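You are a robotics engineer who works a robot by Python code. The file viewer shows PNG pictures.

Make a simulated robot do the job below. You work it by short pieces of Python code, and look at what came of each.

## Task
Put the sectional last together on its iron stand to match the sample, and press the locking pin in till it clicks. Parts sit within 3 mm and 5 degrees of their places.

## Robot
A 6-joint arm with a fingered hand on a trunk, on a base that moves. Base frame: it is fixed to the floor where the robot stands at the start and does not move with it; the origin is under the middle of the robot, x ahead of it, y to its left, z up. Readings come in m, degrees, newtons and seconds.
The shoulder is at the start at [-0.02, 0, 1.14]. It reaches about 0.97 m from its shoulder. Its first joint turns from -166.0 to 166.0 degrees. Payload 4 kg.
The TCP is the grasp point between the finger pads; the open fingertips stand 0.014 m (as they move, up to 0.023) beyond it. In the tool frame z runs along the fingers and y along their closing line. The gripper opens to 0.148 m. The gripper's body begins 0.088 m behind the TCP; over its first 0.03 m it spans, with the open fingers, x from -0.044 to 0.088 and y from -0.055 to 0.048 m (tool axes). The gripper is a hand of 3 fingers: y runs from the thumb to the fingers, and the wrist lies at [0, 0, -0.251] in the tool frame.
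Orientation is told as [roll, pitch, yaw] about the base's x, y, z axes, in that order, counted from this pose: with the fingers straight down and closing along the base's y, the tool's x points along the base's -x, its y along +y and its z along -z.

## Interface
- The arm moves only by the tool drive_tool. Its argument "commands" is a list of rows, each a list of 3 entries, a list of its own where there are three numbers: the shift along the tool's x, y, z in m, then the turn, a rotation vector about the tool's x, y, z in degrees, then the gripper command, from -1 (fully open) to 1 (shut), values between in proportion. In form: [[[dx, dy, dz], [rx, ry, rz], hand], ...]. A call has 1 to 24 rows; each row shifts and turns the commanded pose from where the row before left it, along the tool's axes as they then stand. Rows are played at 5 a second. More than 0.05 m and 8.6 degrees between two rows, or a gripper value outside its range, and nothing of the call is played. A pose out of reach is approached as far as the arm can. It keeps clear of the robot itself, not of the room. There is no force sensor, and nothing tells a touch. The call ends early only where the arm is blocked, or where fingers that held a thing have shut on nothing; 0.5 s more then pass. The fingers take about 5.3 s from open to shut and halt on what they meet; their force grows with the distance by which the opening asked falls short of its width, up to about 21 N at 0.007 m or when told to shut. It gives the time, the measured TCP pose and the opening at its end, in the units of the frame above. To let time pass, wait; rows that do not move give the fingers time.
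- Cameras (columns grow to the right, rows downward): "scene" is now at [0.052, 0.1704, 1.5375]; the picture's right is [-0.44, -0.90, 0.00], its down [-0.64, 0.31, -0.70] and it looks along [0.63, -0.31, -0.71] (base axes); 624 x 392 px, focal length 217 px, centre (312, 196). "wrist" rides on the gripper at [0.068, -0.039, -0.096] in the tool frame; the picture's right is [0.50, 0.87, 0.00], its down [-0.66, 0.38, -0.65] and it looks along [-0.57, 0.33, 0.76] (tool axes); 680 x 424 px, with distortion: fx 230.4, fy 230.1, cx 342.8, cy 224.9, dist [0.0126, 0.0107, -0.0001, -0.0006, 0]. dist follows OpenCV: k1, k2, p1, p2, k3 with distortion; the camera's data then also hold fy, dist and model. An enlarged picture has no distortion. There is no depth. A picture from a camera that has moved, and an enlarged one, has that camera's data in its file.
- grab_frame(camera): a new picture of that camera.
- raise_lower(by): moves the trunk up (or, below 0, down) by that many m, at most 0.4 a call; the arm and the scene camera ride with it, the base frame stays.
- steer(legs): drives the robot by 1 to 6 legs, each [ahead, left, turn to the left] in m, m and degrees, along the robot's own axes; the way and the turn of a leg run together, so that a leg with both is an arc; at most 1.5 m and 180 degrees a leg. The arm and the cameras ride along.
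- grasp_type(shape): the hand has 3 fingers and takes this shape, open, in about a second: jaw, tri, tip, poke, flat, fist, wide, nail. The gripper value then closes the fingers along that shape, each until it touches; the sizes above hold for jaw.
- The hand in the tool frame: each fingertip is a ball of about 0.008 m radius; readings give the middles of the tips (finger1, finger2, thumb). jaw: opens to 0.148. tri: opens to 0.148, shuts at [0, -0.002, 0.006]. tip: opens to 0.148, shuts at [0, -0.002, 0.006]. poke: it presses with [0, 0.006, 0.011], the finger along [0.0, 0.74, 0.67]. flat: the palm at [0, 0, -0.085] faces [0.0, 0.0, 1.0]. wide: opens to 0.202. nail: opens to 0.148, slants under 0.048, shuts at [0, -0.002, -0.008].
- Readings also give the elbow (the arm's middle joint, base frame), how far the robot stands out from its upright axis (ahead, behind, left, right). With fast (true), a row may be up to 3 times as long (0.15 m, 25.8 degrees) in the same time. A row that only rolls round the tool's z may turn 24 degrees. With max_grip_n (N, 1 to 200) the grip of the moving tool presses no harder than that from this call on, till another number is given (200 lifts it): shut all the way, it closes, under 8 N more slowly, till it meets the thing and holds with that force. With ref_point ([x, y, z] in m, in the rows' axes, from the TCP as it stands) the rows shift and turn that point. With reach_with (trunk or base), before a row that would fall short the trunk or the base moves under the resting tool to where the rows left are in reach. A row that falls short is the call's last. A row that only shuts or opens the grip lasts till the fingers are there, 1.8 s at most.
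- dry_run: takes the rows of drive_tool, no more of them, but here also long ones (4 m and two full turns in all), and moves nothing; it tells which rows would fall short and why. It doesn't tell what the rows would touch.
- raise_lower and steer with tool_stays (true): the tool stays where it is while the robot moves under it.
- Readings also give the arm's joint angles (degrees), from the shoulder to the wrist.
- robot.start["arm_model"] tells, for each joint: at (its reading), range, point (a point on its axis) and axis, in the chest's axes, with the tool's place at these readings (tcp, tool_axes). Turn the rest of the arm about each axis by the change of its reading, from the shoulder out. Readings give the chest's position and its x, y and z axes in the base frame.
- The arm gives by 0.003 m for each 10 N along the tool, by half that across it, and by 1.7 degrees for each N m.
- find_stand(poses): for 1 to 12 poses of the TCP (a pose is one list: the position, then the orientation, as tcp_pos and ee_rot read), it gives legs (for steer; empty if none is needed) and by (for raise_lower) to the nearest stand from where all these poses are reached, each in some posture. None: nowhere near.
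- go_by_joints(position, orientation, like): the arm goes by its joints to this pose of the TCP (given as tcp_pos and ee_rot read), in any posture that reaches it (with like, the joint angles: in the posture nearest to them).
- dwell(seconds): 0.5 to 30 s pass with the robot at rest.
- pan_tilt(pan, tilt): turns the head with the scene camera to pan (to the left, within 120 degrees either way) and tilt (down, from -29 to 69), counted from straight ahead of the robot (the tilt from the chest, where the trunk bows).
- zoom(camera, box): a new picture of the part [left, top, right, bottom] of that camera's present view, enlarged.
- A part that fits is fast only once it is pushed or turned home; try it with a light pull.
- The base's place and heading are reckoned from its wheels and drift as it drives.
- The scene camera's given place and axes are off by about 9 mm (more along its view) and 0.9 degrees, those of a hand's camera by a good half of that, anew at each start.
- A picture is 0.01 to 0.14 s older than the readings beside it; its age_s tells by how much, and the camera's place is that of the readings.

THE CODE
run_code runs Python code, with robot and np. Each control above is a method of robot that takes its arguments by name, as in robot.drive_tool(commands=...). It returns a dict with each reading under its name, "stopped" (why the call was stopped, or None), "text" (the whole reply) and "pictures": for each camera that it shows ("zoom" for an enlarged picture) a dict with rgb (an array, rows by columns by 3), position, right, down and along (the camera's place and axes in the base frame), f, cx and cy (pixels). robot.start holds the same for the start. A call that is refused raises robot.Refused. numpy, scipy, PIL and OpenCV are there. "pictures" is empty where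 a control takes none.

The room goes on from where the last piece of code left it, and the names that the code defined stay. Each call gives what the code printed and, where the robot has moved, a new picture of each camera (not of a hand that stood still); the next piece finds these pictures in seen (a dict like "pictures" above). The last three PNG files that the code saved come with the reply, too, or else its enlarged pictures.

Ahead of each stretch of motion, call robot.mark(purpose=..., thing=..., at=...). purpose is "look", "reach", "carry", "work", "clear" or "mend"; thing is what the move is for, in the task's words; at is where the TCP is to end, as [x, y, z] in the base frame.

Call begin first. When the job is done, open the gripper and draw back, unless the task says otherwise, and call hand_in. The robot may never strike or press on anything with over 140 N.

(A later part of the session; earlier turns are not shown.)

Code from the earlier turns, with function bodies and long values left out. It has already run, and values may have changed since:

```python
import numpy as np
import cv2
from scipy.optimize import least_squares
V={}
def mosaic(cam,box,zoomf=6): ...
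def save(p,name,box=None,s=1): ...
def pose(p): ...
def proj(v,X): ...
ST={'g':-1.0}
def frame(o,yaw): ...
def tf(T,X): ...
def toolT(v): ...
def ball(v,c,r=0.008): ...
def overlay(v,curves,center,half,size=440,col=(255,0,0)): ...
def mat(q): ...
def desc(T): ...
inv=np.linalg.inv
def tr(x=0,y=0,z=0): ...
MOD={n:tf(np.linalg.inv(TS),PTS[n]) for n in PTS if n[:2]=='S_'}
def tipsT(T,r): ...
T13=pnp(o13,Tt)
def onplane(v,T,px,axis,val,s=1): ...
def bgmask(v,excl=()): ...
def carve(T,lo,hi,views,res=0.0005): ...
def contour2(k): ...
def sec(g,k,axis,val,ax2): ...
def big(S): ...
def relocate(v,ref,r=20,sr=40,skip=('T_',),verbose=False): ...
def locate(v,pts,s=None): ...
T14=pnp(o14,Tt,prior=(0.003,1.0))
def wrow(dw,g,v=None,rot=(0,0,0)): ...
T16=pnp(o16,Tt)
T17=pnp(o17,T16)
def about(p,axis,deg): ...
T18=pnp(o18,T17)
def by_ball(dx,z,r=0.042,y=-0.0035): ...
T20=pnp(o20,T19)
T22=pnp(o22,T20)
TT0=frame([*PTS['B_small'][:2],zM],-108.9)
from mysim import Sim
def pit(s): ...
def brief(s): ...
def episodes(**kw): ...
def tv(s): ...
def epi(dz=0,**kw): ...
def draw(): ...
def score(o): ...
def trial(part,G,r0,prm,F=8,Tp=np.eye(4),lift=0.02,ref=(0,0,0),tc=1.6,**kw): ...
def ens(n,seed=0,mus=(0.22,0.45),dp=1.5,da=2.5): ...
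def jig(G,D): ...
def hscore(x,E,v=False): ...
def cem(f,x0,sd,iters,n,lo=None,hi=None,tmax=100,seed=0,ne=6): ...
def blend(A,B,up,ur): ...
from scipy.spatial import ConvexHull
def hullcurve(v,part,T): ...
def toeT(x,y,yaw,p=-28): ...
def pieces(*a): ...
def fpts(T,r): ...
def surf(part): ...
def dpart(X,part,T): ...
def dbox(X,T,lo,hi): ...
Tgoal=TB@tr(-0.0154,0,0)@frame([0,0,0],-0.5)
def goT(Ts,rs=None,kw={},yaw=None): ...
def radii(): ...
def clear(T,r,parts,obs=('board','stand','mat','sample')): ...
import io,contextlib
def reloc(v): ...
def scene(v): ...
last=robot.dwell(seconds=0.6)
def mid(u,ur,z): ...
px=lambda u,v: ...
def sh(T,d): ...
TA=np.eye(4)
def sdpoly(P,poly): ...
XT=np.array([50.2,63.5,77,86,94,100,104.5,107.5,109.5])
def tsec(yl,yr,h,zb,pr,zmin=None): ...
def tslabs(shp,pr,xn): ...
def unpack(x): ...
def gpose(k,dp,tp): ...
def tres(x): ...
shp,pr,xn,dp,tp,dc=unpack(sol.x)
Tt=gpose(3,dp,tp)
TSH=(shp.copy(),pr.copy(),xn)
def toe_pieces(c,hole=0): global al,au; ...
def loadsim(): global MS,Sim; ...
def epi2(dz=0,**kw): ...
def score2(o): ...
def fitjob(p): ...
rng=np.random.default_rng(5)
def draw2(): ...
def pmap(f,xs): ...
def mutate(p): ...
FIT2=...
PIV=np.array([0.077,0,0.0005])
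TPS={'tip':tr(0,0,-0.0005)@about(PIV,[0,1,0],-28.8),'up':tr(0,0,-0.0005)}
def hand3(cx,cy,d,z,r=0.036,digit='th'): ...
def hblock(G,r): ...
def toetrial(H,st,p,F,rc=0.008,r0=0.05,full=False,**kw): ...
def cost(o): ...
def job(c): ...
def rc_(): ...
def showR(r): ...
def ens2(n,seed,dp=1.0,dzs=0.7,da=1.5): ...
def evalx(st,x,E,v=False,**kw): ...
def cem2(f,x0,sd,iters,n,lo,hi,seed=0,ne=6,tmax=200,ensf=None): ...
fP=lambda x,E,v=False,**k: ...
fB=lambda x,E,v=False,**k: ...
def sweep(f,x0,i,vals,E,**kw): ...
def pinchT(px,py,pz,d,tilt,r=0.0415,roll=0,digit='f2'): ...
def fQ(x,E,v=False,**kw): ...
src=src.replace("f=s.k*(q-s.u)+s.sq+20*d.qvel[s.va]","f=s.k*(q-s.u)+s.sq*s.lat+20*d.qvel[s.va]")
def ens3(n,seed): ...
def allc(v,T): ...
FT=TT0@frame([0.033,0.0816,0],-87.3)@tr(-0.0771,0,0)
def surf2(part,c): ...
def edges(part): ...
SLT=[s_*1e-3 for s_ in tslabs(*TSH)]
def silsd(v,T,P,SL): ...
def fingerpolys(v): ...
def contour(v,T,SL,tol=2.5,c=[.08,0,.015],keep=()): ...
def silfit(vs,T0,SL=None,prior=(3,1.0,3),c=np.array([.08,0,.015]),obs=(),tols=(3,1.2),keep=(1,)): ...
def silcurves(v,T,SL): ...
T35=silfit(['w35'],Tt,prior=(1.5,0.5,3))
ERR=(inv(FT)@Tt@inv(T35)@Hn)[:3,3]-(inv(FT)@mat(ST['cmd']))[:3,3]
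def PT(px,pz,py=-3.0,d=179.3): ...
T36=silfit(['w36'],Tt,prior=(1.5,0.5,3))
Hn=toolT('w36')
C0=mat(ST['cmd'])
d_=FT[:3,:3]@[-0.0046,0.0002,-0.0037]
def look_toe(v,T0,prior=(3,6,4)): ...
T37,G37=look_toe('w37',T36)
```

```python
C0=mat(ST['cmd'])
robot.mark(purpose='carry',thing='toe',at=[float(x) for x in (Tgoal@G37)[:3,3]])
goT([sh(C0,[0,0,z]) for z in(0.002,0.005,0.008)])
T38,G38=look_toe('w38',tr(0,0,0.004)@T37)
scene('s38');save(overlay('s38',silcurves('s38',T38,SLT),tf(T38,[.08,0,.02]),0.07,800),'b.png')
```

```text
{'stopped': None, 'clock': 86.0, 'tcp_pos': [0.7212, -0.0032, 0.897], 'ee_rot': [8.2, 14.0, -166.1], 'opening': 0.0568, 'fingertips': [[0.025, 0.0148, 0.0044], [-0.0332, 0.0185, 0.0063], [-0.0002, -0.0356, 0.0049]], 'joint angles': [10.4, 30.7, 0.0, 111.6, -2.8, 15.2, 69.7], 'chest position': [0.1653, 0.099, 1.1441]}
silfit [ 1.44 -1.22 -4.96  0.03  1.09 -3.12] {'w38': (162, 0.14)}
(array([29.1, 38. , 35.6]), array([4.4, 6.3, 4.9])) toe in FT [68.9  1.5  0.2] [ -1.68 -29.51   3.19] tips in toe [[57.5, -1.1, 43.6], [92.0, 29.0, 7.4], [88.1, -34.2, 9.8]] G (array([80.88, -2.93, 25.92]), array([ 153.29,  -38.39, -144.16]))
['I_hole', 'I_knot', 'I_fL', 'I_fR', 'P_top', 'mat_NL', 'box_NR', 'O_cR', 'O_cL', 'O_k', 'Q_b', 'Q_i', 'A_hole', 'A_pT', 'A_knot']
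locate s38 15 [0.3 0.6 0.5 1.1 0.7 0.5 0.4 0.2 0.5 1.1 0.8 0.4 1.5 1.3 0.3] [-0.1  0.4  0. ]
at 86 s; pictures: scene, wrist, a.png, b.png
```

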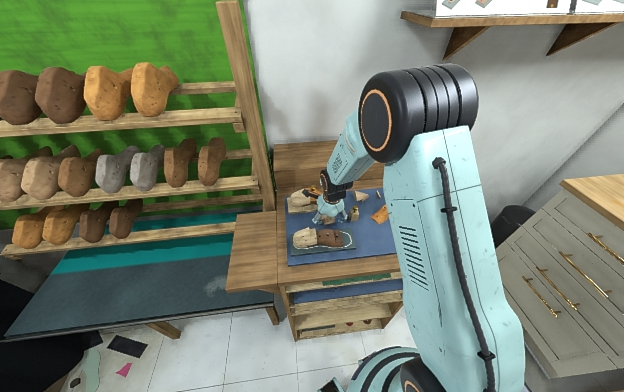

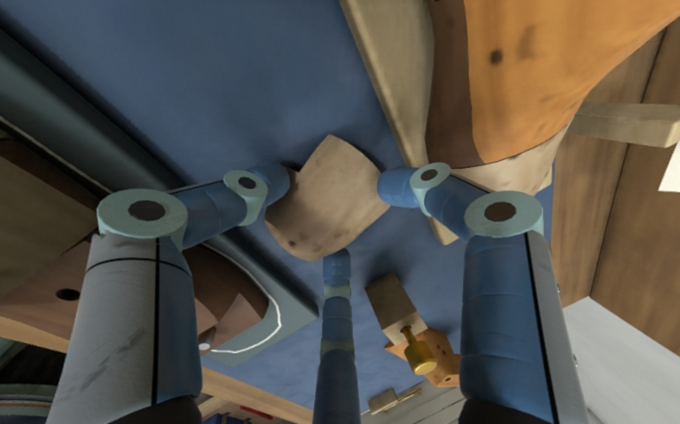

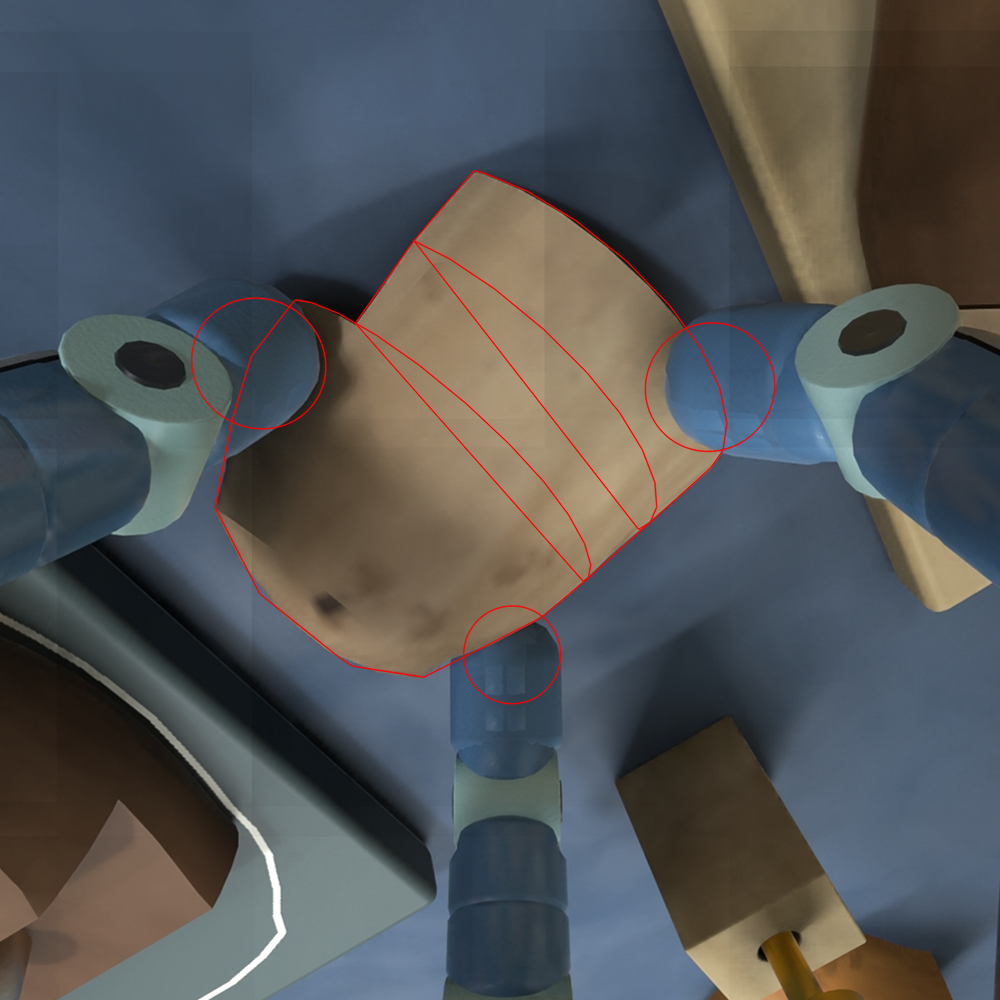

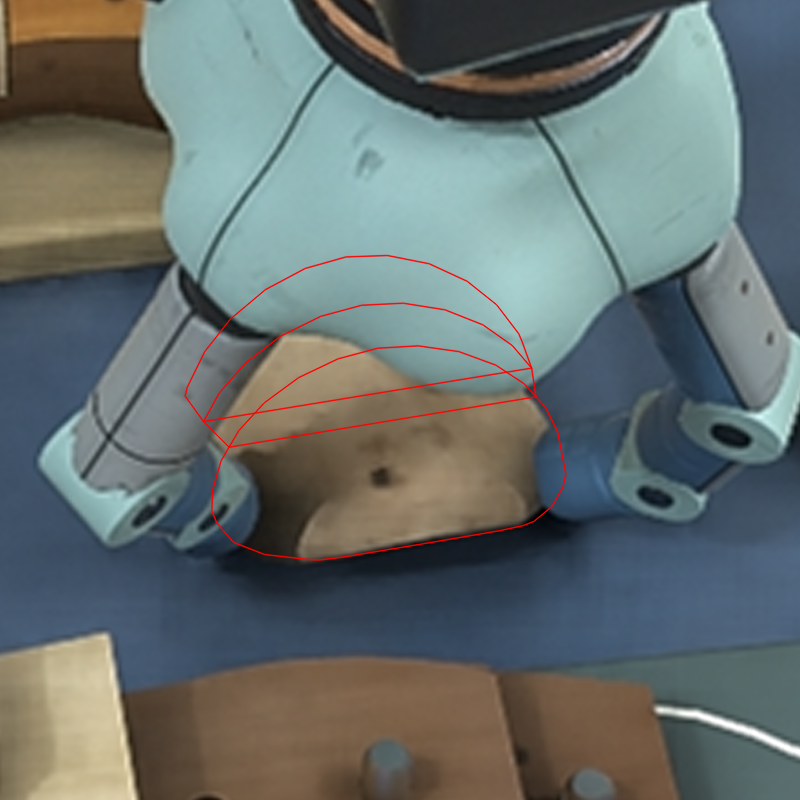

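```python
src=src.replace("f=s.k*(q-s.u)+s.sq*s.lat+20*d.qvel[s.va]","f=s.k*(q-s.u)+s.sq+20*d.qvel[s.va]").replace("fo=s.k*(q-s.u)+s.sq*s.lat","fo=s.k*(q-s.u)+s.sq")
_tp=toe_pieces;TSH0=(TSH[0].copy(),TSH[1],TSH[2])
def toe_pieces(c,hole=0):
    global TSH
    if c[0] not in(4,6): return _tp(c,hole)
    s_=TSH0[0].copy();yc=-4.4;zc=11.2 if c[0]==4 else 9.5
    for i,k in((7,0.68),(8,0.3 if c[0]==4 else 0.2)): s_[:,i]=np.array([yc,yc,zc,zc])+k*(s_[:,6]-[yc,yc,zc,zc])
    TSH=(s_,TSH0[1],109.7)
    try: return _tp((2,)+tuple(c[1:]),hole)
    finally: TSH=TSH0
loadsim()
def lenT(cx,cy,zb,zn,dyaw,tilt,digit='f2',r=0.0415):
    """lengthwise pinch in the floor frame; third finger on the toe's left; zb, zn = floor heights of the back and nose tips"""
    ro=np.degrees(np.arcsin((zn-zb)/(r*1732)));return pinchT(cx,cy,(zb+zn)/2,90+dyaw,tilt,r=r,roll=-ro,digit=digit)
print((tipsT(lenT(70,-4,8,28,0,10),0.0415)*1e3).round(1))
def costL(o): return 25 if not o['ok'] else min(24,max(0,o['h']-9)+0.3*o['slip'])
def fL(x,E,v=False,st='tip',**kw):
    cs=[]
    for p,D in E:
        try: o=toetrial(jig(lenT(*x[:6]),D),st,p,x[6],rc=x[7]*1e-3,r0=0.047,full=v,**kw)
        except Exception as e: o=dict(ok=0,a='err rpy')
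        cs.append(costL(o))
        if v: print(p['mu'],p['k'],p['coarse'][0],o['a'][o['a'].index('rpy'):],'|',(int(o['h']),round(o['slip']),round(o['tilt']),(o['r']*1e3).round().astype(int).tolist(),o['tips'].round().astype(int).tolist()) if o['ok'] else 'FAIL')
    return float(np.mean(cs))
def ens4(n,seed):
    r=np.random.default_rng(seed+5);return [(dict(p,mu=round(r.uniform(0.2,0.32),3),coarse=([2,4,6][i%3],0,1.0)),D) for i,(p,D) in enumerate(ens2(n,seed,0.8,0.6,1.0))]
x0=np.array([70,-4,7,27,0,10,5,37]);fL(x0,ens4(12,1),True)
# replay of the side pinch just tried
for sc,p,o in FIT2[:8]:
    p=dict(p);dz=p.pop('dz');H=tr(0,0,dz-0.0011)@pinchT(78.6,-3,6.3,179.5,16,digit='f1');s=Sim('toe',TPS['tip'],H,0.047,**p).run(1.3,r=0.0365,F=12);a=s.state((77,0,0.5));s.run(0.6,tr(0,0,0.008)@H).run(0.4);print(p['mu'],a,'|',s.state((77,0,0.5)))
```

```text
[[ 35.6  -3.9   7.5]
 [ 67.1  57.4  27.9]
 [104.7  -3.9  27.5]]
0.265 3561 2 rpy [-0.0, -27.0, -0.0] r [39.0, 36.0, 40.0] tips [[46.0, -4.0, 25.0], [81.0, 52.0, 29.0], [114.0, -3.0, 12.0]] | (10, 1, 14, [39, 36, 40], [[46, -4, 25], [80, 52, 29], [114, -3, 14]])
0.241 3572 4 rpy [-0.0, -26.0, -0.0] r [40.0, 37.0, 41.0] tips [[46.0, -4.0, 27.0], [81.0, 52.0, 30.0], [114.0, -3.0, 14.0]] | FAIL
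0.244 3561 6 rpy [-0.0, -23.0, -1.0] r [37.0, 37.0, 39.0] tips [[46.0, -2.0, 24.0], [78.0, 53.0, 31.0], [112.0, -2.0, 17.0]] | FAIL
0.245 3471 2 rpy [-0.0, -26.0, -0.0] r [39.0, 36.0, 39.0] tips [[46.0, -4.0, 26.0], [80.0, 51.0, 30.0], [114.0, -3.0, 15.0]] | (9, 1, 13, [39, 36, 39], [[46, -4, 26], [80, 51, 31], [114, -3, 16]])
0.318 4016 4 rpy [-0.0, -28.0, 0.0] r [39.0, 36.0, 40.0] tips [[46.0, -5.0, 26.0], [80.0, 52.0, 30.0], [114.0, -2.0, 13.0]] | FAIL
0.276 3060 6 rpy [-0.0, -13.0, -2.0] r [37.0, 37.0, 37.0] tips [[44.0, -2.0, 18.0], [74.0, 53.0, 30.0], [108.0, -1.0, 22.0]] | FAIL
0.281 3561 2 rpy [-0.0, -28.0, -0.0] r [39.0, 36.0, 40.0] tips [[46.0, -4.0, 27.0], [82.0, 51.0, 30.0], [114.0, -5.0, 13.0]] | (9, 1, 14, [39, 36, 40], [[46, -4, 26], [81, 51, 30], [114, -5, 15]])
0.24 2725 4 rpy [-0.0, -26.0, -0.0] r [39.0, 36.0, 40.0] tips [[46.0, -4.0, 26.0], [80.0, 51.0, 30.0], [114.0, -3.0, 14.0]] | FAIL
0.282 3060 6 rpy [0.0, -22.0, -2.0] r [38.0, 37.0, 39.0] tips [[46.0, -4.0, 23.0], [76.0, 53.0, 30.0], [112.0, -1.0, 16.0]] | FAIL
0.215 2263 2 rpy [-0.0, -27.0, -0.0] r [39.0, 36.0, 40.0] tips [[46.0, -3.0, 26.0], [82.0, 51.0, 29.0], [114.0, -4.0, 14.0]] | FAIL
0.206 3561 4 rpy [-0.0, -25.0, -0.0] r [39.0, 36.0, 40.0] tips [[46.0, -3.0, 24.0], [80.0, 52.0, 29.0], [114.0, -3.0, 13.0]] | FAIL
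0.302 5100 6 rpy [0.0, -22.0, -2.0] r [37.0, 37.0, 40.0] tips [[46.0, -4.0, 24.0], [76.0, 53.0, 31.0], [112.0, -1.0, 17.0]] | FAIL
0.27 ref [76.2, 0.0, 0.0] rpy [-0.0, -29.0, 0.0] r [33.0, 40.0, 40.0] tips [[45.0, -3.0, 43.0], [83.0, 32.0, 6.0], [82.0, -38.0, 6.0]] | ref [75.6, -0.1, 7.3] rpy [-1.0, -29.0, 1.0] r [31.0, 39.0, 40.0] tips [[46.0, -2.0, 43.0], [83.0, 31.0, 7.0], [82.0, -37.0, 6.0]]
0.28 ref [75.8, 0.0, 0.1] rpy [-1.0, -29.0, 0.0] r [36.0, 40.0, 40.0] tips [[43.0, -3.0, 45.0], [83.0, 31.0, 6.0], [82.0, -37.0, 6.0]] | ref [75.3, -0.1, 7.7] rpy [-1.0, -29.0, 1.0] r [36.0, 39.0, 39.0] tips [[43.0, -2.0, 45.0], [83.0, 31.0, 6.0], [82.0, -37.0, 6.0]]
0.25 ref [76.2, -0.0, -0.0] rpy [-0.0, -29.0, 0.0] r [30.0, 40.0, 40.0] tips [[46.0, -3.0, 41.0], [82.0, 32.0, 6.0], [81.0, -38.0, 6.0]] | ref [75.8, 0.0, 7.2] rpy [-1.0, -28.0, 1.0] r [29.0, 40.0, 40.0] tips [[47.0, -3.0, 40.0], [83.0, 31.0, 6.0], [81.0, -38.0, 6.0]]
0.28 ref [76.2, -0.0, 0.0] rpy [-0.0, -29.0, 0.0] r [34.0, 40.0, 40.0] tips [[44.0, -3.0, 44.0], [82.0, 32.0, 6.0], [81.0, -38.0, 6.0]] | ref [75.9, -0.1, 7.6] rpy [-1.0, -29.0, 1.0] r [33.0, 40.0, 40.0] tips [[44.0, -2.0, 44.0], [83.0, 31.0, 6.0], [82.0, -37.0, 6.0]]
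0.24 ref [76.2, -0.0, 0.0] rpy [-0.0, -29.0, 0.0] r [32.0, 40.0, 40.0] tips [[45.0, -3.0, 43.0], [82.0, 32.0, 6.0], [82.0, -38.0, 6.0]] | ref [75.1, -0.0, 6.5] rpy [-2.0, -28.0, 3.0] r [31.0, 40.0, 40.0] tips [[47.0, -2.0, 42.0], [85.0, 31.0, 7.0], [82.0, -38.0, 6.0]]
0.24 ref [76.3, -0.0, 0.0] rpy [-0.0, -29.0, 0.0] r [35.0, 40.0, 40.0] tips [[43.0, -3.0, 44.0], [82.0, 32.0, 5.0], [81.0, -38.0, 6.0]] | ref [75.1, -0.0, 6.5] rpy [-2.0, -28.0, 2.0] r [35.0, 39.0, 40.0] tips [[44.0, -2.0, 44.0], [84.0, 31.0, 7.0], [81.0, -38.0, 6.0]]
0.27 ref [76.2, -0.0, -0.0] rpy [-0.0, -29.0, 0.0] r [31.0, 40.0, 40.0] tips [[46.0, -3.0, 41.0], [82.0, 32.0, 5.0], [81.0, -38.0, 5.0]] | ref [75.8, -0.0, 7.3] rpy [-1.0, -29.0, 1.0] r [30.0, 40.0, 40.0] tips [[47.0, -2.0, 41.0], [83.0, 31.0, 6.0], [81.0, -38.0, 6.0]]
0.29 ref [76.2, -0.0, 0.0] rpy [-0.0, -29.0, 0.0] r [34.0, 40.0, 40.0] tips [[43.0, -3.0, 44.0], [82.0, 32.0, 6.0], [81.0, -38.0, 6.0]] | ref [75.9, -0.1, 7.6] rpy [-0.0, -29.0, 1.0] r [34.0, 40.0, 40.0] tips [[44.0, -2.0, 44.0], [83.0, 31.0, 6.0], [82.0, -37.0, 6.0]]
at 86 s; pictures: none, as the robot has not moved
```

```python
E4=ens4(12,1)
x0=np.array([70,-4,7,22,0,10,5,37]);fL(x0,E4,True)
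sweep(fL,x0,3,[16,18,20,21,22,23,24,25],E4)
sweep(fL,x0,0,[64,66,68,70,72,74],E4)
sweep(fL,x0,2,[5,7,9,11],E4)
sweep(fL,x0,6,[2,3,5,8],E4)
sweep(fL,x0,1,[-8,-6,-2,0],E4)
```

```text
0.265 3561 2 rpy [-0.0, -22.0, 1.0] r [39.0, 36.0, 40.0] tips [[46.0, -3.0, 22.0], [81.0, 52.0, 26.0], [114.0, -3.0, 10.0]] | (14, 1, 14, [39, 36, 40], [[46, -3, 21], [81, 52, 26], [114, -3, 11]])
0.241 3572 4 rpy [-0.0, -26.0, 0.0] r [41.0, 37.0, 41.0] tips [[46.0, -4.0, 25.0], [82.0, 52.0, 25.0], [114.0, -4.0, 7.0]] | (11, 0, 17, [41, 37, 41], [[46, -4, 24], [82, 52, 25], [114, -4, 7]])
0.244 3561 6 rpy [-0.0, -26.0, 0.0] r [40.0, 36.0, 40.0] tips [[46.0, -4.0, 24.0], [83.0, 52.0, 25.0], [113.0, -4.0, 7.0]] | (12, 1, 16, [40, 36, 40], [[46, -4, 23], [82, 52, 25], [114, -4, 8]])
0.245 3471 2 rpy [-0.0, -23.0, 0.0] r [39.0, 36.0, 40.0] tips [[46.0, -4.0, 24.0], [80.0, 51.0, 27.0], [114.0, -4.0, 12.0]] | (12, 1, 13, [39, 36, 40], [[46, -4, 23], [80, 51, 27], [114, -4, 13]])
0.318 4016 4 rpy [-0.0, -29.0, 1.0] r [40.0, 36.0, 40.0] tips [[46.0, -5.0, 27.0], [81.0, 51.0, 27.0], [113.0, -3.0, 7.0]] | (9, 0, 19, [40, 36, 40], [[46, -5, 26], [81, 51, 27], [113, -3, 7]])
0.276 3060 6 rpy [-0.0, -28.0, 0.0] r [40.0, 37.0, 40.0] tips [[46.0, -3.0, 26.0], [83.0, 52.0, 26.0], [113.0, -4.0, 7.0]] | (10, 1, 17, [40, 37, 40], [[46, -3, 25], [83, 52, 26], [114, -4, 8]])
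0.281 3561 2 rpy [-0.0, -23.0, 0.0] r [39.0, 36.0, 40.0] tips [[46.0, -3.0, 23.0], [82.0, 51.0, 26.0], [114.0, -5.0, 10.0]] | (12, 1, 14, [39, 36, 40], [[46, -4, 23], [82, 51, 27], [114, -5, 11]])
0.24 2725 4 rpy [-0.0, -26.0, 0.0] r [40.0, 36.0, 40.0] tips [[46.0, -5.0, 25.0], [82.0, 51.0, 26.0], [113.0, -4.0, 7.0]] | (11, 0, 18, [40, 36, 40], [[46, -5, 24], [82, 51, 25], [113, -4, 7]])
0.282 3060 6 rpy [-3.0, -45.0, 2.0] r [37.0, 37.0, 37.0] tips [[45.0, -4.0, 30.0], [77.0, 50.0, 23.0], [99.0, -3.0, -5.0]] | FAIL
0.215 2263 2 rpy [-0.0, -20.0, -0.0] r [39.0, 36.0, 39.0] tips [[46.0, -3.0, 21.0], [82.0, 50.0, 26.0], [114.0, -4.0, 12.0]] | (14, 0, 12, [39, 36, 39], [[46, -3, 21], [82, 50, 26], [114, -4, 13]])
0.206 3561 4 rpy [-1.0, -39.0, 1.0] r [37.0, 37.0, 37.0] tips [[45.0, -3.0, 25.0], [78.0, 51.0, 20.0], [102.0, -3.0, -4.0]] | FAIL
0.302 5100 6 rpy [-0.0, -29.0, 0.0] r [40.0, 36.0, 40.0] tips [[46.0, -4.0, 26.0], [82.0, 52.0, 26.0], [113.0, -3.0, 7.0]] | (9, 0, 19, [40, 36, 40], [[46, -4, 26], [82, 52, 26], [113, -3, 6]])
3 {'16': 25.0, '18': 23.3, '20': 16.0, '21': 14.2, '22': 6.3, '23': 10.4, '24': 8.2, '25': 15.2}
0 {'64': 8.5, '66': 6.3, '68': 6.4, '70': 6.3, '72': 8.6, '74': 8.6}
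2 {'5': 9.0, '7': 6.3, '9': 9.9, '11': 9.6}
6 {'2': 6.0, '3': 6.0, '5': 6.3, '8': 8.5}
1 {'-8': 6.4, '-6': 6.2, '-2': 2.9, '0': 6.3}
at 86 s; pictures: none, as the robot has not moved
```

```python
def enh(im):
    g=cv2.cvtColor(im,cv2.COLOR_RGB2GRAY).astype(np.float32);g=cv2.GaussianBlur(g,(0,0),1.5);m=(im[...,0].astype(int)-im[...,2])>4
    lo,hi=np.percentile(g[m],[1,99.5]);return np.repeat((np.clip((g-lo)/(hi-lo),0,1)*255*m).astype(np.uint8)[...,None],3,2)
P28=gpose(3,dp,tp);P23=gpose(2,dp,tp)
L=[('s36',P28),('s28',P28),('w28',P28),('w23',P23),('w1',TA),('w2',TA),('s1',TA),('w11',TA)]
ims=[overlay(v,[],tf(T,[.103,-.004,.011]),0.028,450) for v,T in L]
save(np.concatenate([np.concatenate(ims[:4],1),np.concatenate(ims[4:],1)],0),'a.png')
ims=[enh(i) for i in ims];save(np.concatenate([np.concatenate(ims[:4],1),np.concatenate(ims[4:],1)],0),'b.png')
```

```text
at 86 s; pictures: a.png, b.png
```

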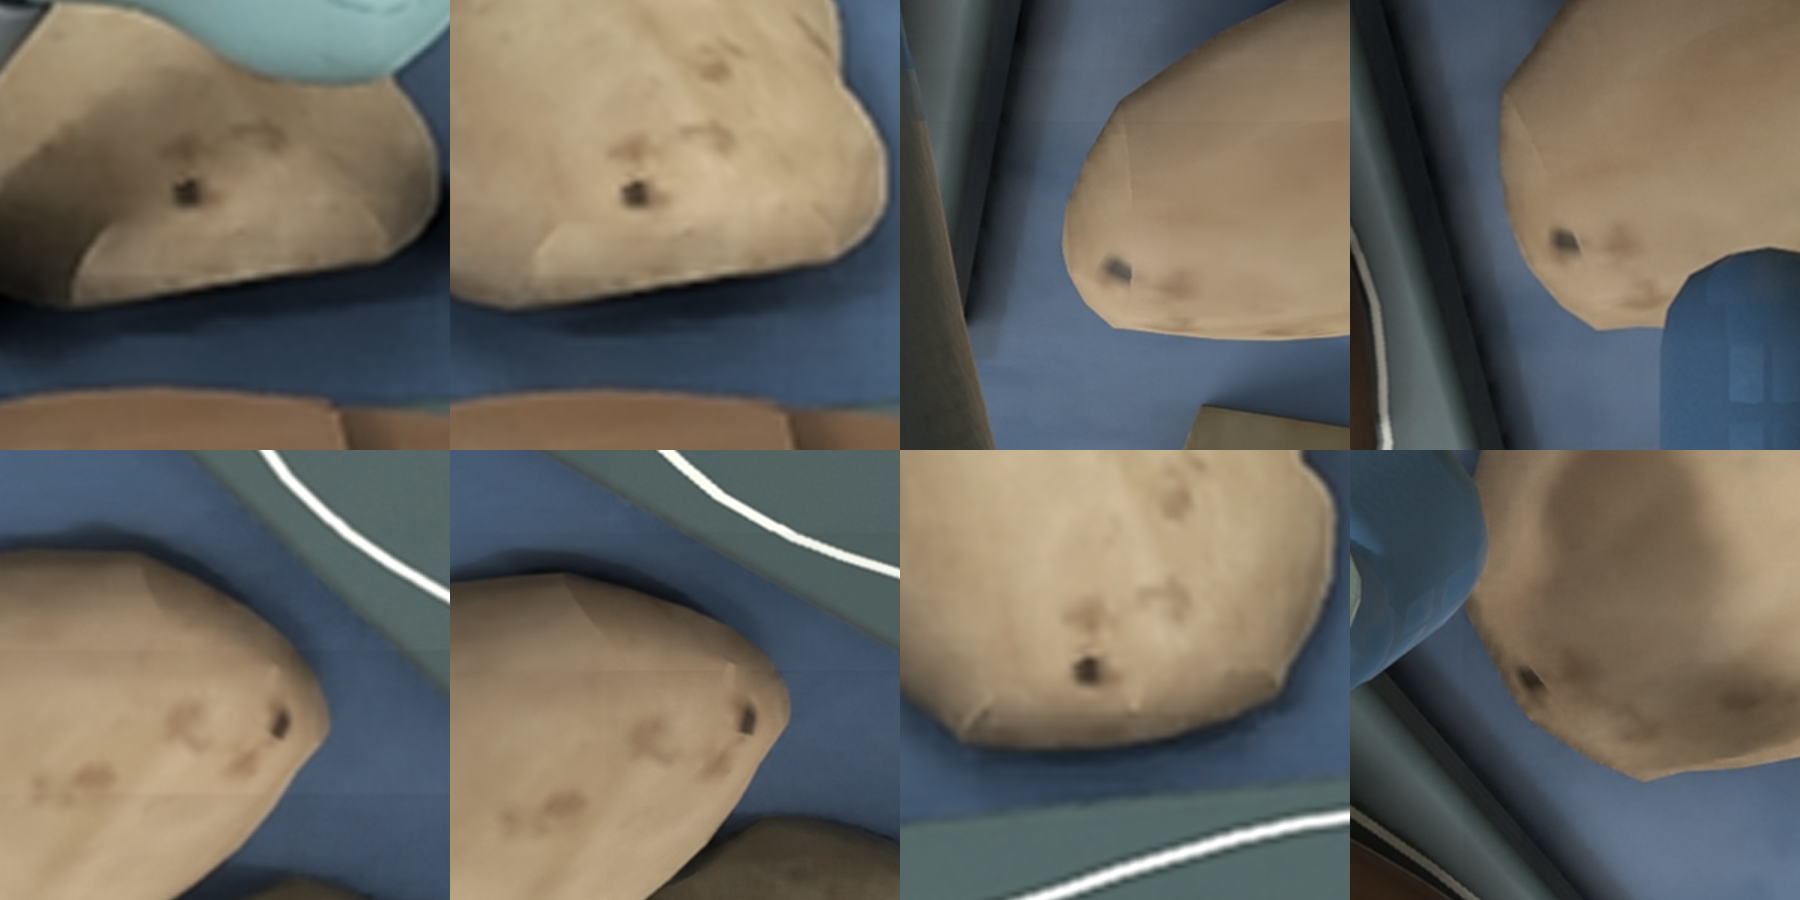

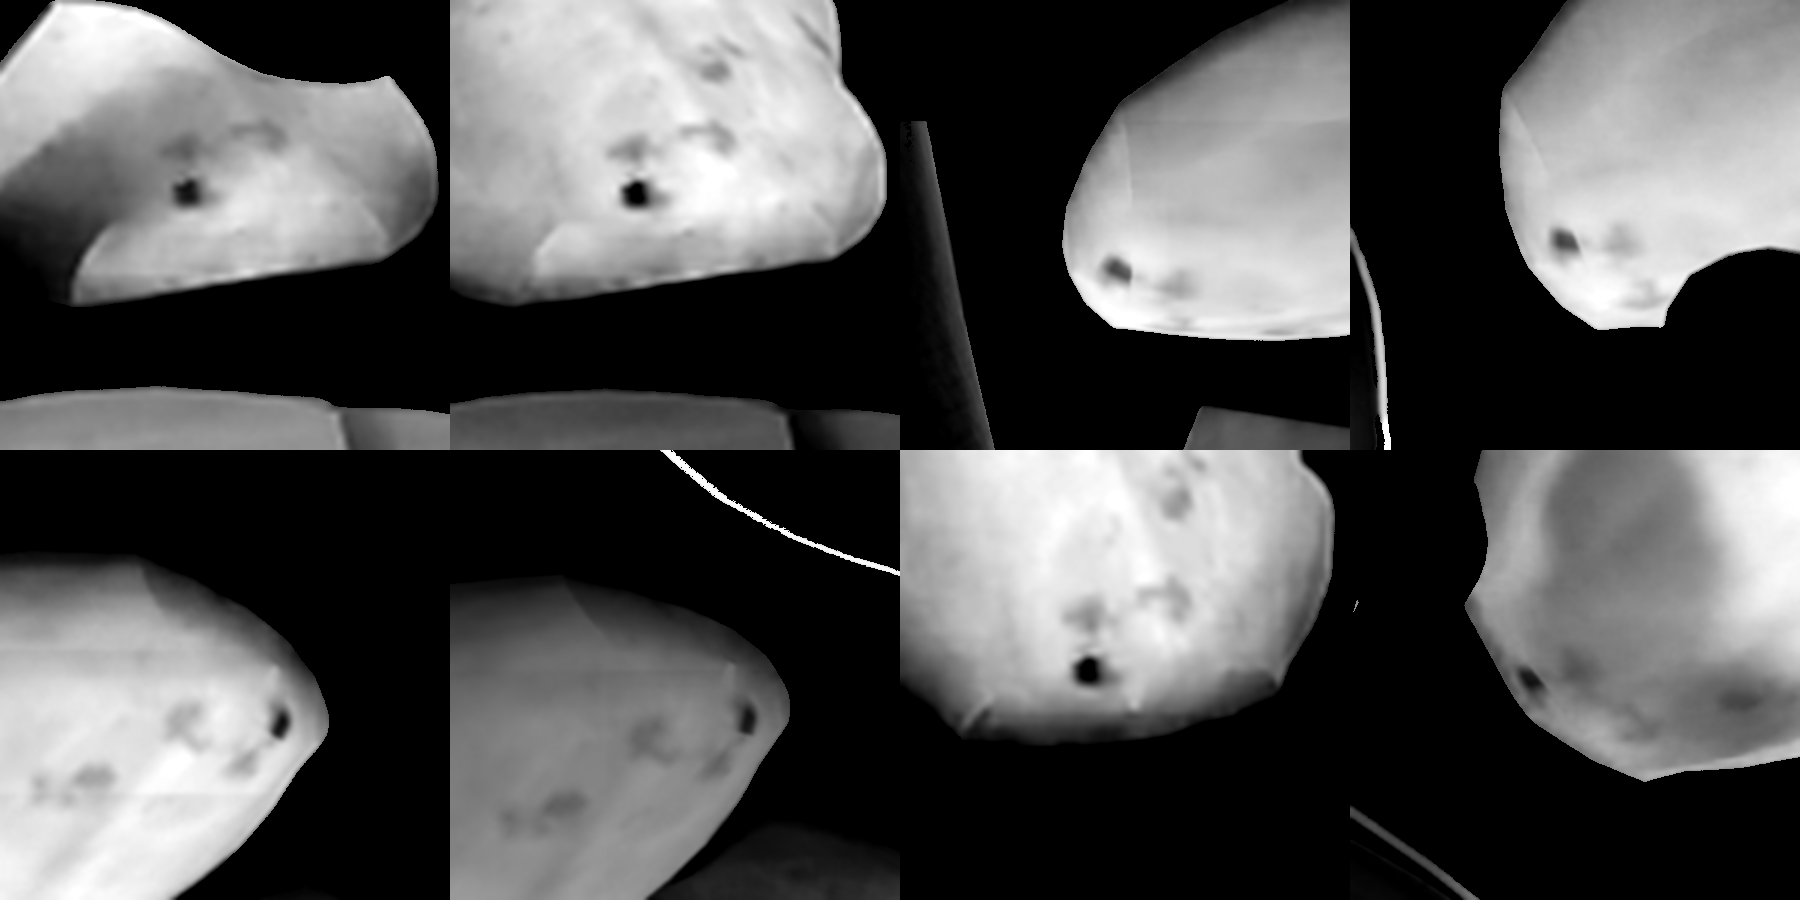

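```python
VP={'w1':TA,'w2':TA,'w11':TA,'w12':TA,'w13':T13,'w14':T14,'w16':T16,'w17':T17,'w18':T18,'w19':gpose(1,dp,tp),'w20':T20,'w22':T22,'w23':P23,'w27':gpose(2,dp,tp),'w28':P28,'w30':P28,'w35':T35,'w36':T36,'w37':T37,'w38':T38,'s1':TA,'s28':P28}
with contextlib.redirect_stdout(io.StringIO()):
    for v in VP:
        if v[0]=='w': VP[v]=silfit([v],VP[v],prior=(1.5,2,2) if v in('w13','w16','w17','w18','w20','w22') else (1,0.4,1),tols=(3,1.5,1))
CT2={v:contour(v,VP[v],SLT,1.2,keep=(1,)) for v in VP}
def capslabs(p):
    s_=TSH0[0].copy();s_[:,6]+=p[6:10];yc,zc=p[:2];xs=XT.copy();xs[6]=p[5]
    sec=lambda i,zm=None:(lambda s:np.c_[np.full(len(s),xs[i]),s])(tsec(*s_[:,i],TSH0[1],zm))
    r6=sec(6);cap=[np.c_[np.full(len(r6),x),[yc,zc]+k*(r6[:,1:]-[yc,zc])] for x,k in zip(p[2:5],(0.7,0.4,0.05))]
    return [q*1e-3 for q in(np.r_[sec(0,15.3),sec(1,15.3)],np.r_[sec(1,15.3),sec(2,15.3)],np.concatenate([sec(i) for i in range(2,7)]+cap))]
VL=list(VP)
def vres(v,SL,x):
    T=tr(*(x[:3]*1e-3))@about(tf(VP[v],[.08,0,.015]),x[3:]/max(np.linalg.norm(x[3:]),1e-9),np.linalg.norm(x[3:]))@VP[v];P,sc=CT2[v]
    return np.r_[silsd(v,T,P,SL)/sc/(0.2 if v[0]=='w' else 0.5),x/[0.5,0.5,0.5,0.5,0.5,0.5]]
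def capfit(fix=None):
    p0=np.array([-4.4,11 if fix is None else fix,107.3,109,109.8,104.5,0,0,0,0]);sg=np.array([3,3 if fix is None else 0.01,2,2,2,1,1,1,1,1])
    def res(x): SL=capslabs(x[:10]);return np.concatenate([vres(v,SL,x[10+6*i:16+6*i]) for i,v in enumerate(VL)]+[(x[:10]-p0)/sg])
    def jac(x):
        f0=res(x);J=np.zeros((len(f0),len(x)));SL=capslabs(x[:10])
        for j in range(10): e=x.copy();e[j]+=0.02;J[:,j]=(res(e)-f0)/0.02
        o=0
        for i,v in enumerate(VL):
            xv=x[10+6*i:16+6*i];r0=vres(v,SL,xv)
            for j in range(6): J[o:o+len(r0),10+6*i+j]=(vres(v,SL,xv+0.02*np.eye(6)[j])-r0)/0.02
            o+=len(r0)
        return J
    s=least_squares(res,np.r_[p0,np.zeros(6*len(VL))],jac=jac,loss='soft_l1',max_nfev=15);print(fix,round(s.cost,1),s.x[:10].round(2));return s.x
XC=capfit()
for z in(7,9,11,13): capfit(z)
```

```text
None 787.6 [ -3.5    9.17 108.02 109.82 110.63 105.32  -1.09   0.92   0.09   0.32]
7 921.1 [ -2.52   7.46 108.1  109.65 110.45 105.4   -1.37   0.98   0.15   0.56]
9 788.4 [ -3.42   9.   108.02 109.8  110.61 105.32  -1.1    0.91   0.11   0.33]
11 908.6 [ -4.24  10.43 108.02 109.81 110.75 105.32  -1.01   0.97   0.04   0.27]
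13 1108.5 [ -4.23  10.42 108.02 109.82 110.75 105.32  -1.01   0.97   0.04   0.27]
at 86 s; pictures: none, as the robot has not moved
```

```python
SLT=capslabs(XC[:10]);_tp2=toe_pieces
def toe_pieces(c,hole=0):
    if c[0]!=8: return _tp2(c,hole)
    P=np.unique((SLT[2]*1e3).round(3),axis=0);P[:,2]=np.maximum(P[:,2],0.5);return _tp((2,0,1.0),hole)[:-1]+[P[ConvexHull(P).vertices]]
loadsim();surf2('toe',(8,0,1.0))
def ens5(n,seed):
    r=np.random.default_rng(seed+5);return [(dict(p,mu=round(r.uniform(0.18,0.3),3),coarse=(8,0,1.0),k=min(p['k'],2500),touch=min(p['touch'],2.5)),D) for i,(p,D) in enumerate(ens2(n,seed,0.7,0.5,1.0))]
E5=ens5(12,1);x0=np.array([70.5,-3.3,7,22.5,0,10,4,37]);fL(x0,E5,True)
sweep(fL,x0,3,[19,20,21,22,23,24,25,26],E5)
sweep(fL,x0,0,[64,66,68,70,72,74],E5)
sweep(fL,x0,2,[5,6,7,8,9,11],E5)
sweep(fL,x0,6,[2,3,5,8],E5)
sweep(fL,x0,1,[-8,-6,-2,0],E5)
sweep(fL,x0,4,[-8,-4,4,8],E5)
sweep(fL,x0,5,[0,5,15,20],E5)
sweep(fL,x0,7,[30,39,41,42],E5)
for tors in(1e-5,0.0003,0.001): print(tors,fL(x0,E5,tors=tors))
```

```text
0.245 2500 8 rpy [-0.0, -27.0, 0.0] r [41.0, 36.0, 40.0] tips [[46.0, -4.0, 25.0], [82.0, 53.0, 25.0], [114.0, -3.0, 6.0]] | (11, 0, 18, [40, 36, 40], [[46, -4, 24], [82, 52, 25], [114, -3, 6]])
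0.221 2500 8 rpy [-0.0, -26.0, 0.0] r [41.0, 36.0, 41.0] tips [[46.0, -4.0, 24.0], [83.0, 52.0, 25.0], [115.0, -4.0, 7.0]] | (11, 0, 17, [41, 36, 41], [[46, -4, 24], [83, 52, 25], [115, -4, 7]])
0.224 2500 8 rpy [-0.0, -27.0, 0.0] r [41.0, 36.0, 40.0] tips [[46.0, -3.0, 24.0], [83.0, 53.0, 25.0], [114.0, -3.0, 7.0]] | (11, 0, 17, [41, 36, 40], [[46, -3, 24], [83, 53, 25], [114, -3, 7]])
0.225 2500 8 rpy [-0.0, 0.0, -0.0] r [37.0, 37.0, 37.0] tips [[44.0, -2.0, 10.0], [72.0, 53.0, 26.0], [107.0, -0.0, 25.0]] | FAIL
0.298 2500 8 rpy [-0.0, -29.0, 0.0] r [41.0, 36.0, 41.0] tips [[46.0, -5.0, 26.0], [81.0, 52.0, 27.0], [114.0, -2.0, 7.0]] | (9, 0, 19, [41, 36, 41], [[46, -4, 26], [81, 52, 27], [114, -2, 7]])
0.256 2500 8 rpy [-0.0, -29.0, 0.0] r [41.0, 36.0, 41.0] tips [[46.0, -3.0, 26.0], [83.0, 53.0, 26.0], [114.0, -3.0, 7.0]] | (9, 0, 18, [41, 36, 41], [[46, -3, 26], [83, 53, 26], [114, -3, 7]])
0.261 2500 8 rpy [-0.0, -28.0, -0.0] r [41.0, 36.0, 41.0] tips [[46.0, -4.0, 26.0], [84.0, 52.0, 26.0], [114.0, -5.0, 7.0]] | (9, 0, 18, [41, 36, 41], [[46, -4, 26], [83, 52, 26], [114, -5, 7]])
0.22 2500 8 rpy [-0.0, -26.0, 0.0] r [41.0, 36.0, 40.0] tips [[46.0, -4.0, 24.0], [82.0, 52.0, 25.0], [114.0, -4.0, 7.0]] | (11, 0, 17, [40, 36, 40], [[46, -4, 24], [82, 52, 25], [114, -4, 7]])
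0.262 2500 8 rpy [-0.0, -28.0, 0.0] r [41.0, 36.0, 41.0] tips [[46.0, -3.0, 26.0], [82.0, 53.0, 25.0], [114.0, -3.0, 6.0]] | (10, 0, 18, [41, 36, 40], [[46, -3, 25], [82, 53, 25], [114, -3, 6]])
0.195 2263 8 rpy [-0.0, -27.0, -0.0] r [41.0, 36.0, 41.0] tips [[46.0, -3.0, 24.0], [83.0, 52.0, 25.0], [115.0, -4.0, 7.0]] | (11, 0, 17, [41, 36, 41], [[46, -3, 24], [83, 52, 25], [115, -4, 7]])
0.186 2500 8 rpy [-0.0, -25.0, 0.0] r [40.0, 36.0, 40.0] tips [[46.0, -3.0, 21.0], [82.0, 53.0, 23.0], [114.0, -3.0, 6.0]] | (14, 0, 16, [40, 36, 40], [[46, -3, 21], [82, 53, 23], [114, -3, 6]])
0.282 2500 8 rpy [-0.0, -29.0, 0.0] r [41.0, 36.0, 41.0] tips [[46.0, -4.0, 26.0], [82.0, 53.0, 26.0], [114.0, -3.0, 7.0]] | (9, 0, 18, [41, 36, 41], [[46, -4, 26], [82, 53, 26], [114, -3, 7]])
3 {'19': 23.3, '20': 19.7, '21': 8.0, '22': 3.9, '23': 5.5, '24': 19.3, '25': 25.0, '26': 25.0}
0 {'64': 7.6, '66': 3.5, '68': 3.5, '70': 3.5, '72': 9.5, '74': 23.1}
2 {'5': 4.3, '6': 4.0, '7': 3.5, '8': 3.6, '9': 3.7, '11': 11.2}
6 {'2': 3.0, '3': 3.1, '5': 3.8, '8': 6.1}
1 {'-8': 15.3, '-6': 5.9, '-2': 3.6, '0': 15.4}
4 {'-8': 15.7, '-4': 4.1, '4': 4.2, '8': 16.1}
5 {'0': 3.6, '5': 3.6, '15': 3.5, '20': 3.5}
7 {'30': 3.5, '39': 3.4, '41': 2.3, '42': 22.9}
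1e-05 11.467641931871562
0.0003 3.9172748518579357
0.001 3.5136367788330998
at 86 s; pictures: none, as the robot has not moved
```

```python
Hn=toolT('w35');tp_=tipsT(Hn,0.047)
ims=[overlay('w35',[ball('w35',p)],p+[0,0,0.006],0.02,560) for p in tp_]
save(np.concatenate(ims,1),'a.png')
H31=toolT('w31');t31=tf(H31,V['w31']['read']['fingertips']);H27=toolT('w27');t27=tf(H27,V['w27']['read']['fingertips'])
ims=[overlay('s35',[ball('s35',tp_[1])],tp_[1]+[0,0,0.008],0.025,450),overlay('s31',[ball('s31',t31[0])],t31[0]+[0,0,0.008],0.025,450),overlay('s31',[ball('s31',t31[1])],t31[1]+[0,0,0.008],0.025,450),overlay('s27',[ball('s27',t27[1])],t27[1]+[0,0,0.008],0.025,450)]
save(np.concatenate(ims,1),'b.png')
```

```text
at 86 s; pictures: a.png, b.png
```

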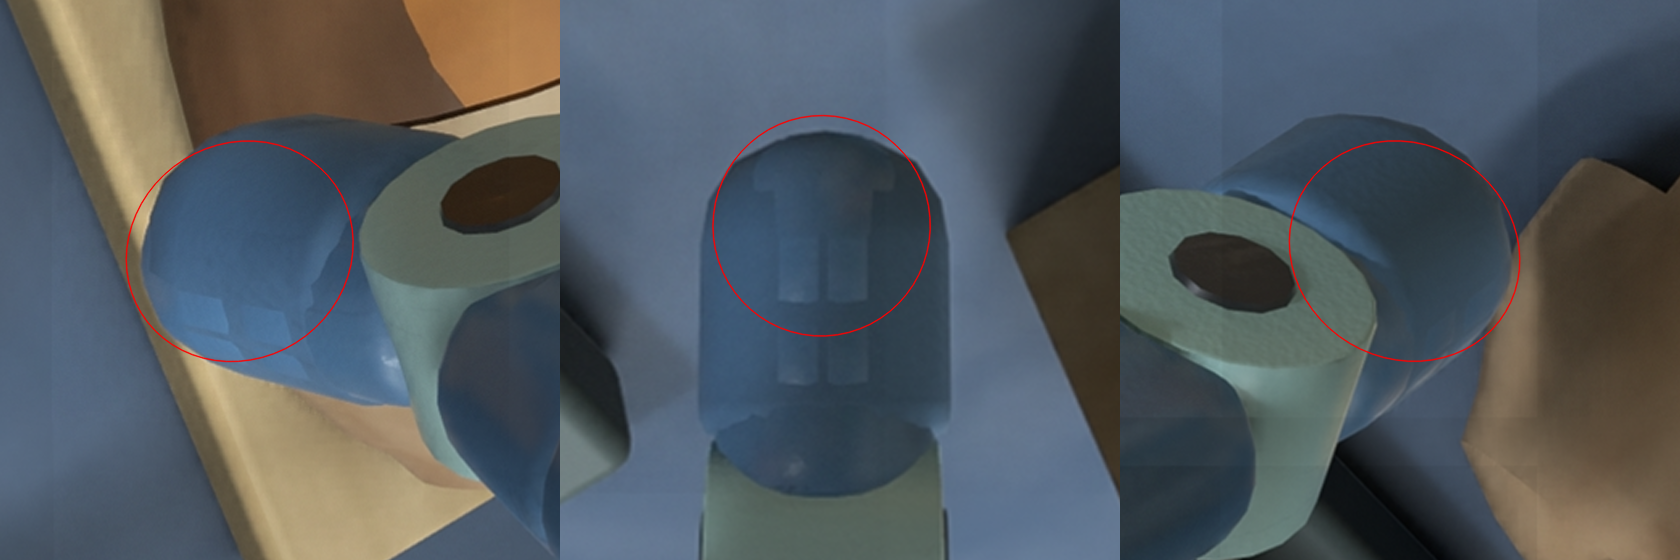

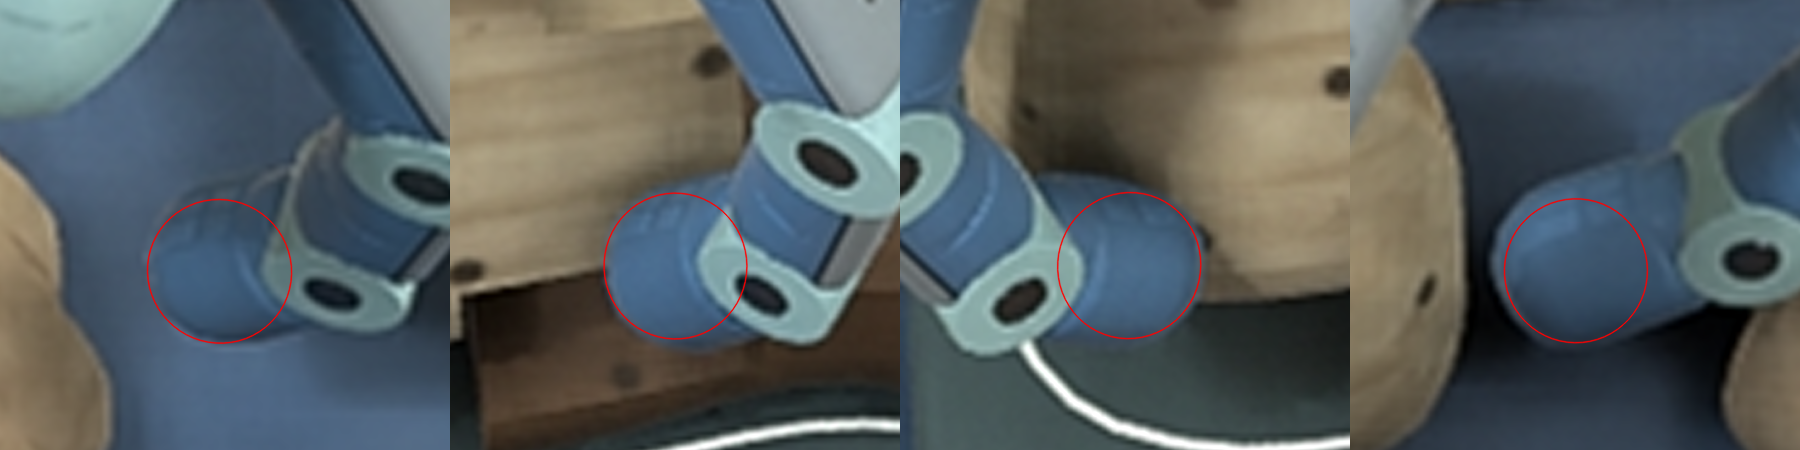

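```python
yw=desc(inv(TT0)@T38)[1][2];pv=tf(inv(TT0)@T38,PIV);print(pv*1e3,yw)
FT2=TT0@frame([pv[0],pv[1],0],yw-0.8)@tr(-0.077,0,0)
Hs0=TPS['tip']@G38;print(desc(Hs0),desc(inv(FT2)@mat(ST['cmd'])))
def turn(i,r,F,down,fwd,deg=84):
    p=dict(E5[i][0],mu=FIT2[i][1]['mu']);p.pop('dz');H=tr(0,0,0.0005)@Hs0
    s=Sim('toe',TPS['tip'],H,0.042,**p).run(0.9,r=0.0365,F=12)
    H=tr(fwd,0,-down)@H;s.run(0.5,H,r=r,F=F)
    for u in(.25,.5,.75,1): s.run(0.5,about(np.array([0.07,-0.003,0]),[0,0,1],deg*u)@H)
    s.run(0.2);return s.state((70,-3,4))
for a in[(0.0365,12,0,0),(0.0365,3,0.004,-0.003),(0.045,3,0.004,-0.006),(0.044,2,0.004,-0.006)]:
    print(a)
    for l in pmap(lambda i:turn(i,*a),list(range(6))): print('  ',l)
```

```text
[34.1555 89.8292  0.2158] -84.11
(array([68.15, -2.93, 24.14]), array([ 170.18,  -13.77, -151.8 ])) (array([68.44, -2.9 , 23.92]), array([ 171.84,  -13.81, -152.1 ]))
(0.0365, 12, 0, 0)
   ref [66.7, -15.9, 5.6] rpy [0.0, 5.0, 62.0] r [37.0, 36.0, 37.0] tips [[44.0, -12.0, 26.0], [85.0, 35.0, 15.0], [106.0, -25.0, 16.0]]
   ref [66.7, -16.0, 6.5] rpy [0.0, 8.0, 63.0] r [37.0, 36.0, 37.0] tips [[44.0, -12.0, 24.0], [85.0, 35.0, 15.0], [106.0, -26.0, 16.0]]
   ref [66.7, -15.9, 5.5] rpy [0.0, 5.0, 62.0] r [37.0, 36.0, 37.0] tips [[44.0, -12.0, 26.0], [85.0, 35.0, 15.0], [106.0, -25.0, 15.0]]
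   ref [66.5, -15.6, 5.2] rpy [0.0, 5.0, 63.0] r [37.0, 36.0, 37.0] tips [[45.0, -12.0, 27.0], [86.0, 34.0, 15.0], [105.0, -26.0, 15.0]]
   ref [66.6, -15.8, 5.3] rpy [0.0, 5.0, 63.0] r [37.0, 36.0, 37.0] tips [[45.0, -12.0, 27.0], [86.0, 34.0, 15.0], [105.0, -26.0, 15.0]]
   ref [66.6, -15.8, 5.3] rpy [0.0, 5.0, 63.0] r [37.0, 36.0, 37.0] tips [[45.0, -12.0, 27.0], [86.0, 34.0, 15.0], [105.0, -26.0, 15.0]]
(0.0365, 3, 0.004, -0.003)
   ref [65.2, -18.2, 4.7] rpy [0.0, 3.0, 66.0] r [37.0, 37.0, 37.0] tips [[45.0, -12.0, 24.0], [88.0, 32.0, 11.0], [105.0, -29.0, 11.0]]
   ref [58.6, -18.5, -0.3] rpy [-0.0, -29.0, 6.0] r [37.0, 37.0, 37.0] tips [[85.0, -29.0, 26.0], [63.0, 31.0, 22.0], [116.0, 14.0, -10.0]]
   ref [65.2, -18.2, 4.6] rpy [0.0, 3.0, 66.0] r [37.0, 37.0, 37.0] tips [[45.0, -12.0, 24.0], [88.0, 32.0, 11.0], [105.0, -29.0, 11.0]]
   ref [65.2, -18.1, 4.4] rpy [0.0, 3.0, 66.0] r [37.0, 37.0, 37.0] tips [[45.0, -12.0, 25.0], [88.0, 32.0, 11.0], [104.0, -29.0, 11.0]]
   ref [65.3, -18.3, 4.5] rpy [0.0, 3.0, 66.0] r [37.0, 37.0, 37.0] tips [[45.0, -12.0, 24.0], [88.0, 32.0, 11.0], [104.0, -29.0, 11.0]]
   ref [65.3, -18.2, 4.4] rpy [0.0, 3.0, 66.0] r [37.0, 37.0, 37.0] tips [[45.0, -12.0, 25.0], [88.0, 32.0, 11.0], [104.0, -29.0, 11.0]]
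(0.045, 3, 0.004, -0.006)
   ref [71.4, -6.7, -0.3] rpy [0.0, -29.0, 5.0] r [45.0, 45.0, 45.0] tips [[72.0, -50.0, 36.0], [44.0, 22.0, 30.0], [109.0, 3.0, -8.0]]
   ref [71.7, -7.4, -0.3] rpy [0.0, -29.0, 6.0] r [45.0, 45.0, 45.0] tips [[71.0, -49.0, 36.0], [44.0, 23.0, 30.0], [109.0, 3.0, -8.0]]
   ref [71.6, -6.6, -0.3] rpy [0.0, -29.0, 5.0] r [45.0, 45.0, 45.0] tips [[72.0, -50.0, 36.0], [44.0, 22.0, 30.0], [109.0, 3.0, -8.0]]
   ref [71.4, -7.3, -0.3] rpy [0.0, -29.0, 7.0] r [45.0, 45.0, 45.0] tips [[71.0, -49.0, 36.0], [45.0, 24.0, 30.0], [109.0, 2.0, -8.0]]
   ref [71.4, -7.0, -0.3] rpy [0.0, -29.0, 6.0] r [45.0, 45.0, 45.0] tips [[71.0, -50.0, 36.0], [44.0, 23.0, 30.0], [109.0, 2.0, -8.0]]
   ref [71.5, -7.0, -0.3] rpy [0.0, -29.0, 7.0] r [45.0, 45.0, 45.0] tips [[71.0, -49.0, 36.0], [44.0, 23.0, 30.0], [109.0, 2.0, -8.0]]
(0.044, 2, 0.004, -0.006)
   ref [72.0, -7.7, -0.3] rpy [0.0, -29.0, 7.0] r [44.0, 44.0, 44.0] tips [[71.0, -48.0, 36.0], [45.0, 24.0, 30.0], [108.0, 3.0, -7.0]]
   ref [72.2, -8.5, -0.3] rpy [0.0, -29.0, 7.0] r [44.0, 44.0, 44.0] tips [[70.0, -47.0, 36.0], [45.0, 25.0, 30.0], [108.0, 3.0, -7.0]]
   ref [72.0, -7.7, -0.3] rpy [0.0, -29.0, 6.0] r [44.0, 44.0, 44.0] tips [[71.0, -48.0, 36.0], [44.0, 23.0, 30.0], [108.0, 3.0, -7.0]]
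   ref [71.9, -8.3, -0.3] rpy [0.0, -29.0, 9.0] r [44.0, 44.0, 44.0] tips [[69.0, -47.0, 37.0], [46.0, 25.0, 29.0], [108.0, 2.0, -7.0]]
   ref [72.0, -8.0, -0.3] rpy [0.0, -29.0, 8.0] r [44.0, 44.0, 44.0] tips [[70.0, -47.0, 36.0], [45.0, 24.0, 30.0], [108.0, 2.0, -7.0]]
   ref [71.9, -8.1, -0.3] rpy [0.0, -29.0, 8.0] r [44.0, 44.0, 44.0] tips [[70.0, -47.0, 37.0], [45.0, 25.0, 29.0], [108.0, 2.0, -7.0]]
at 86 s; pictures: none, as the robot has not moved
```

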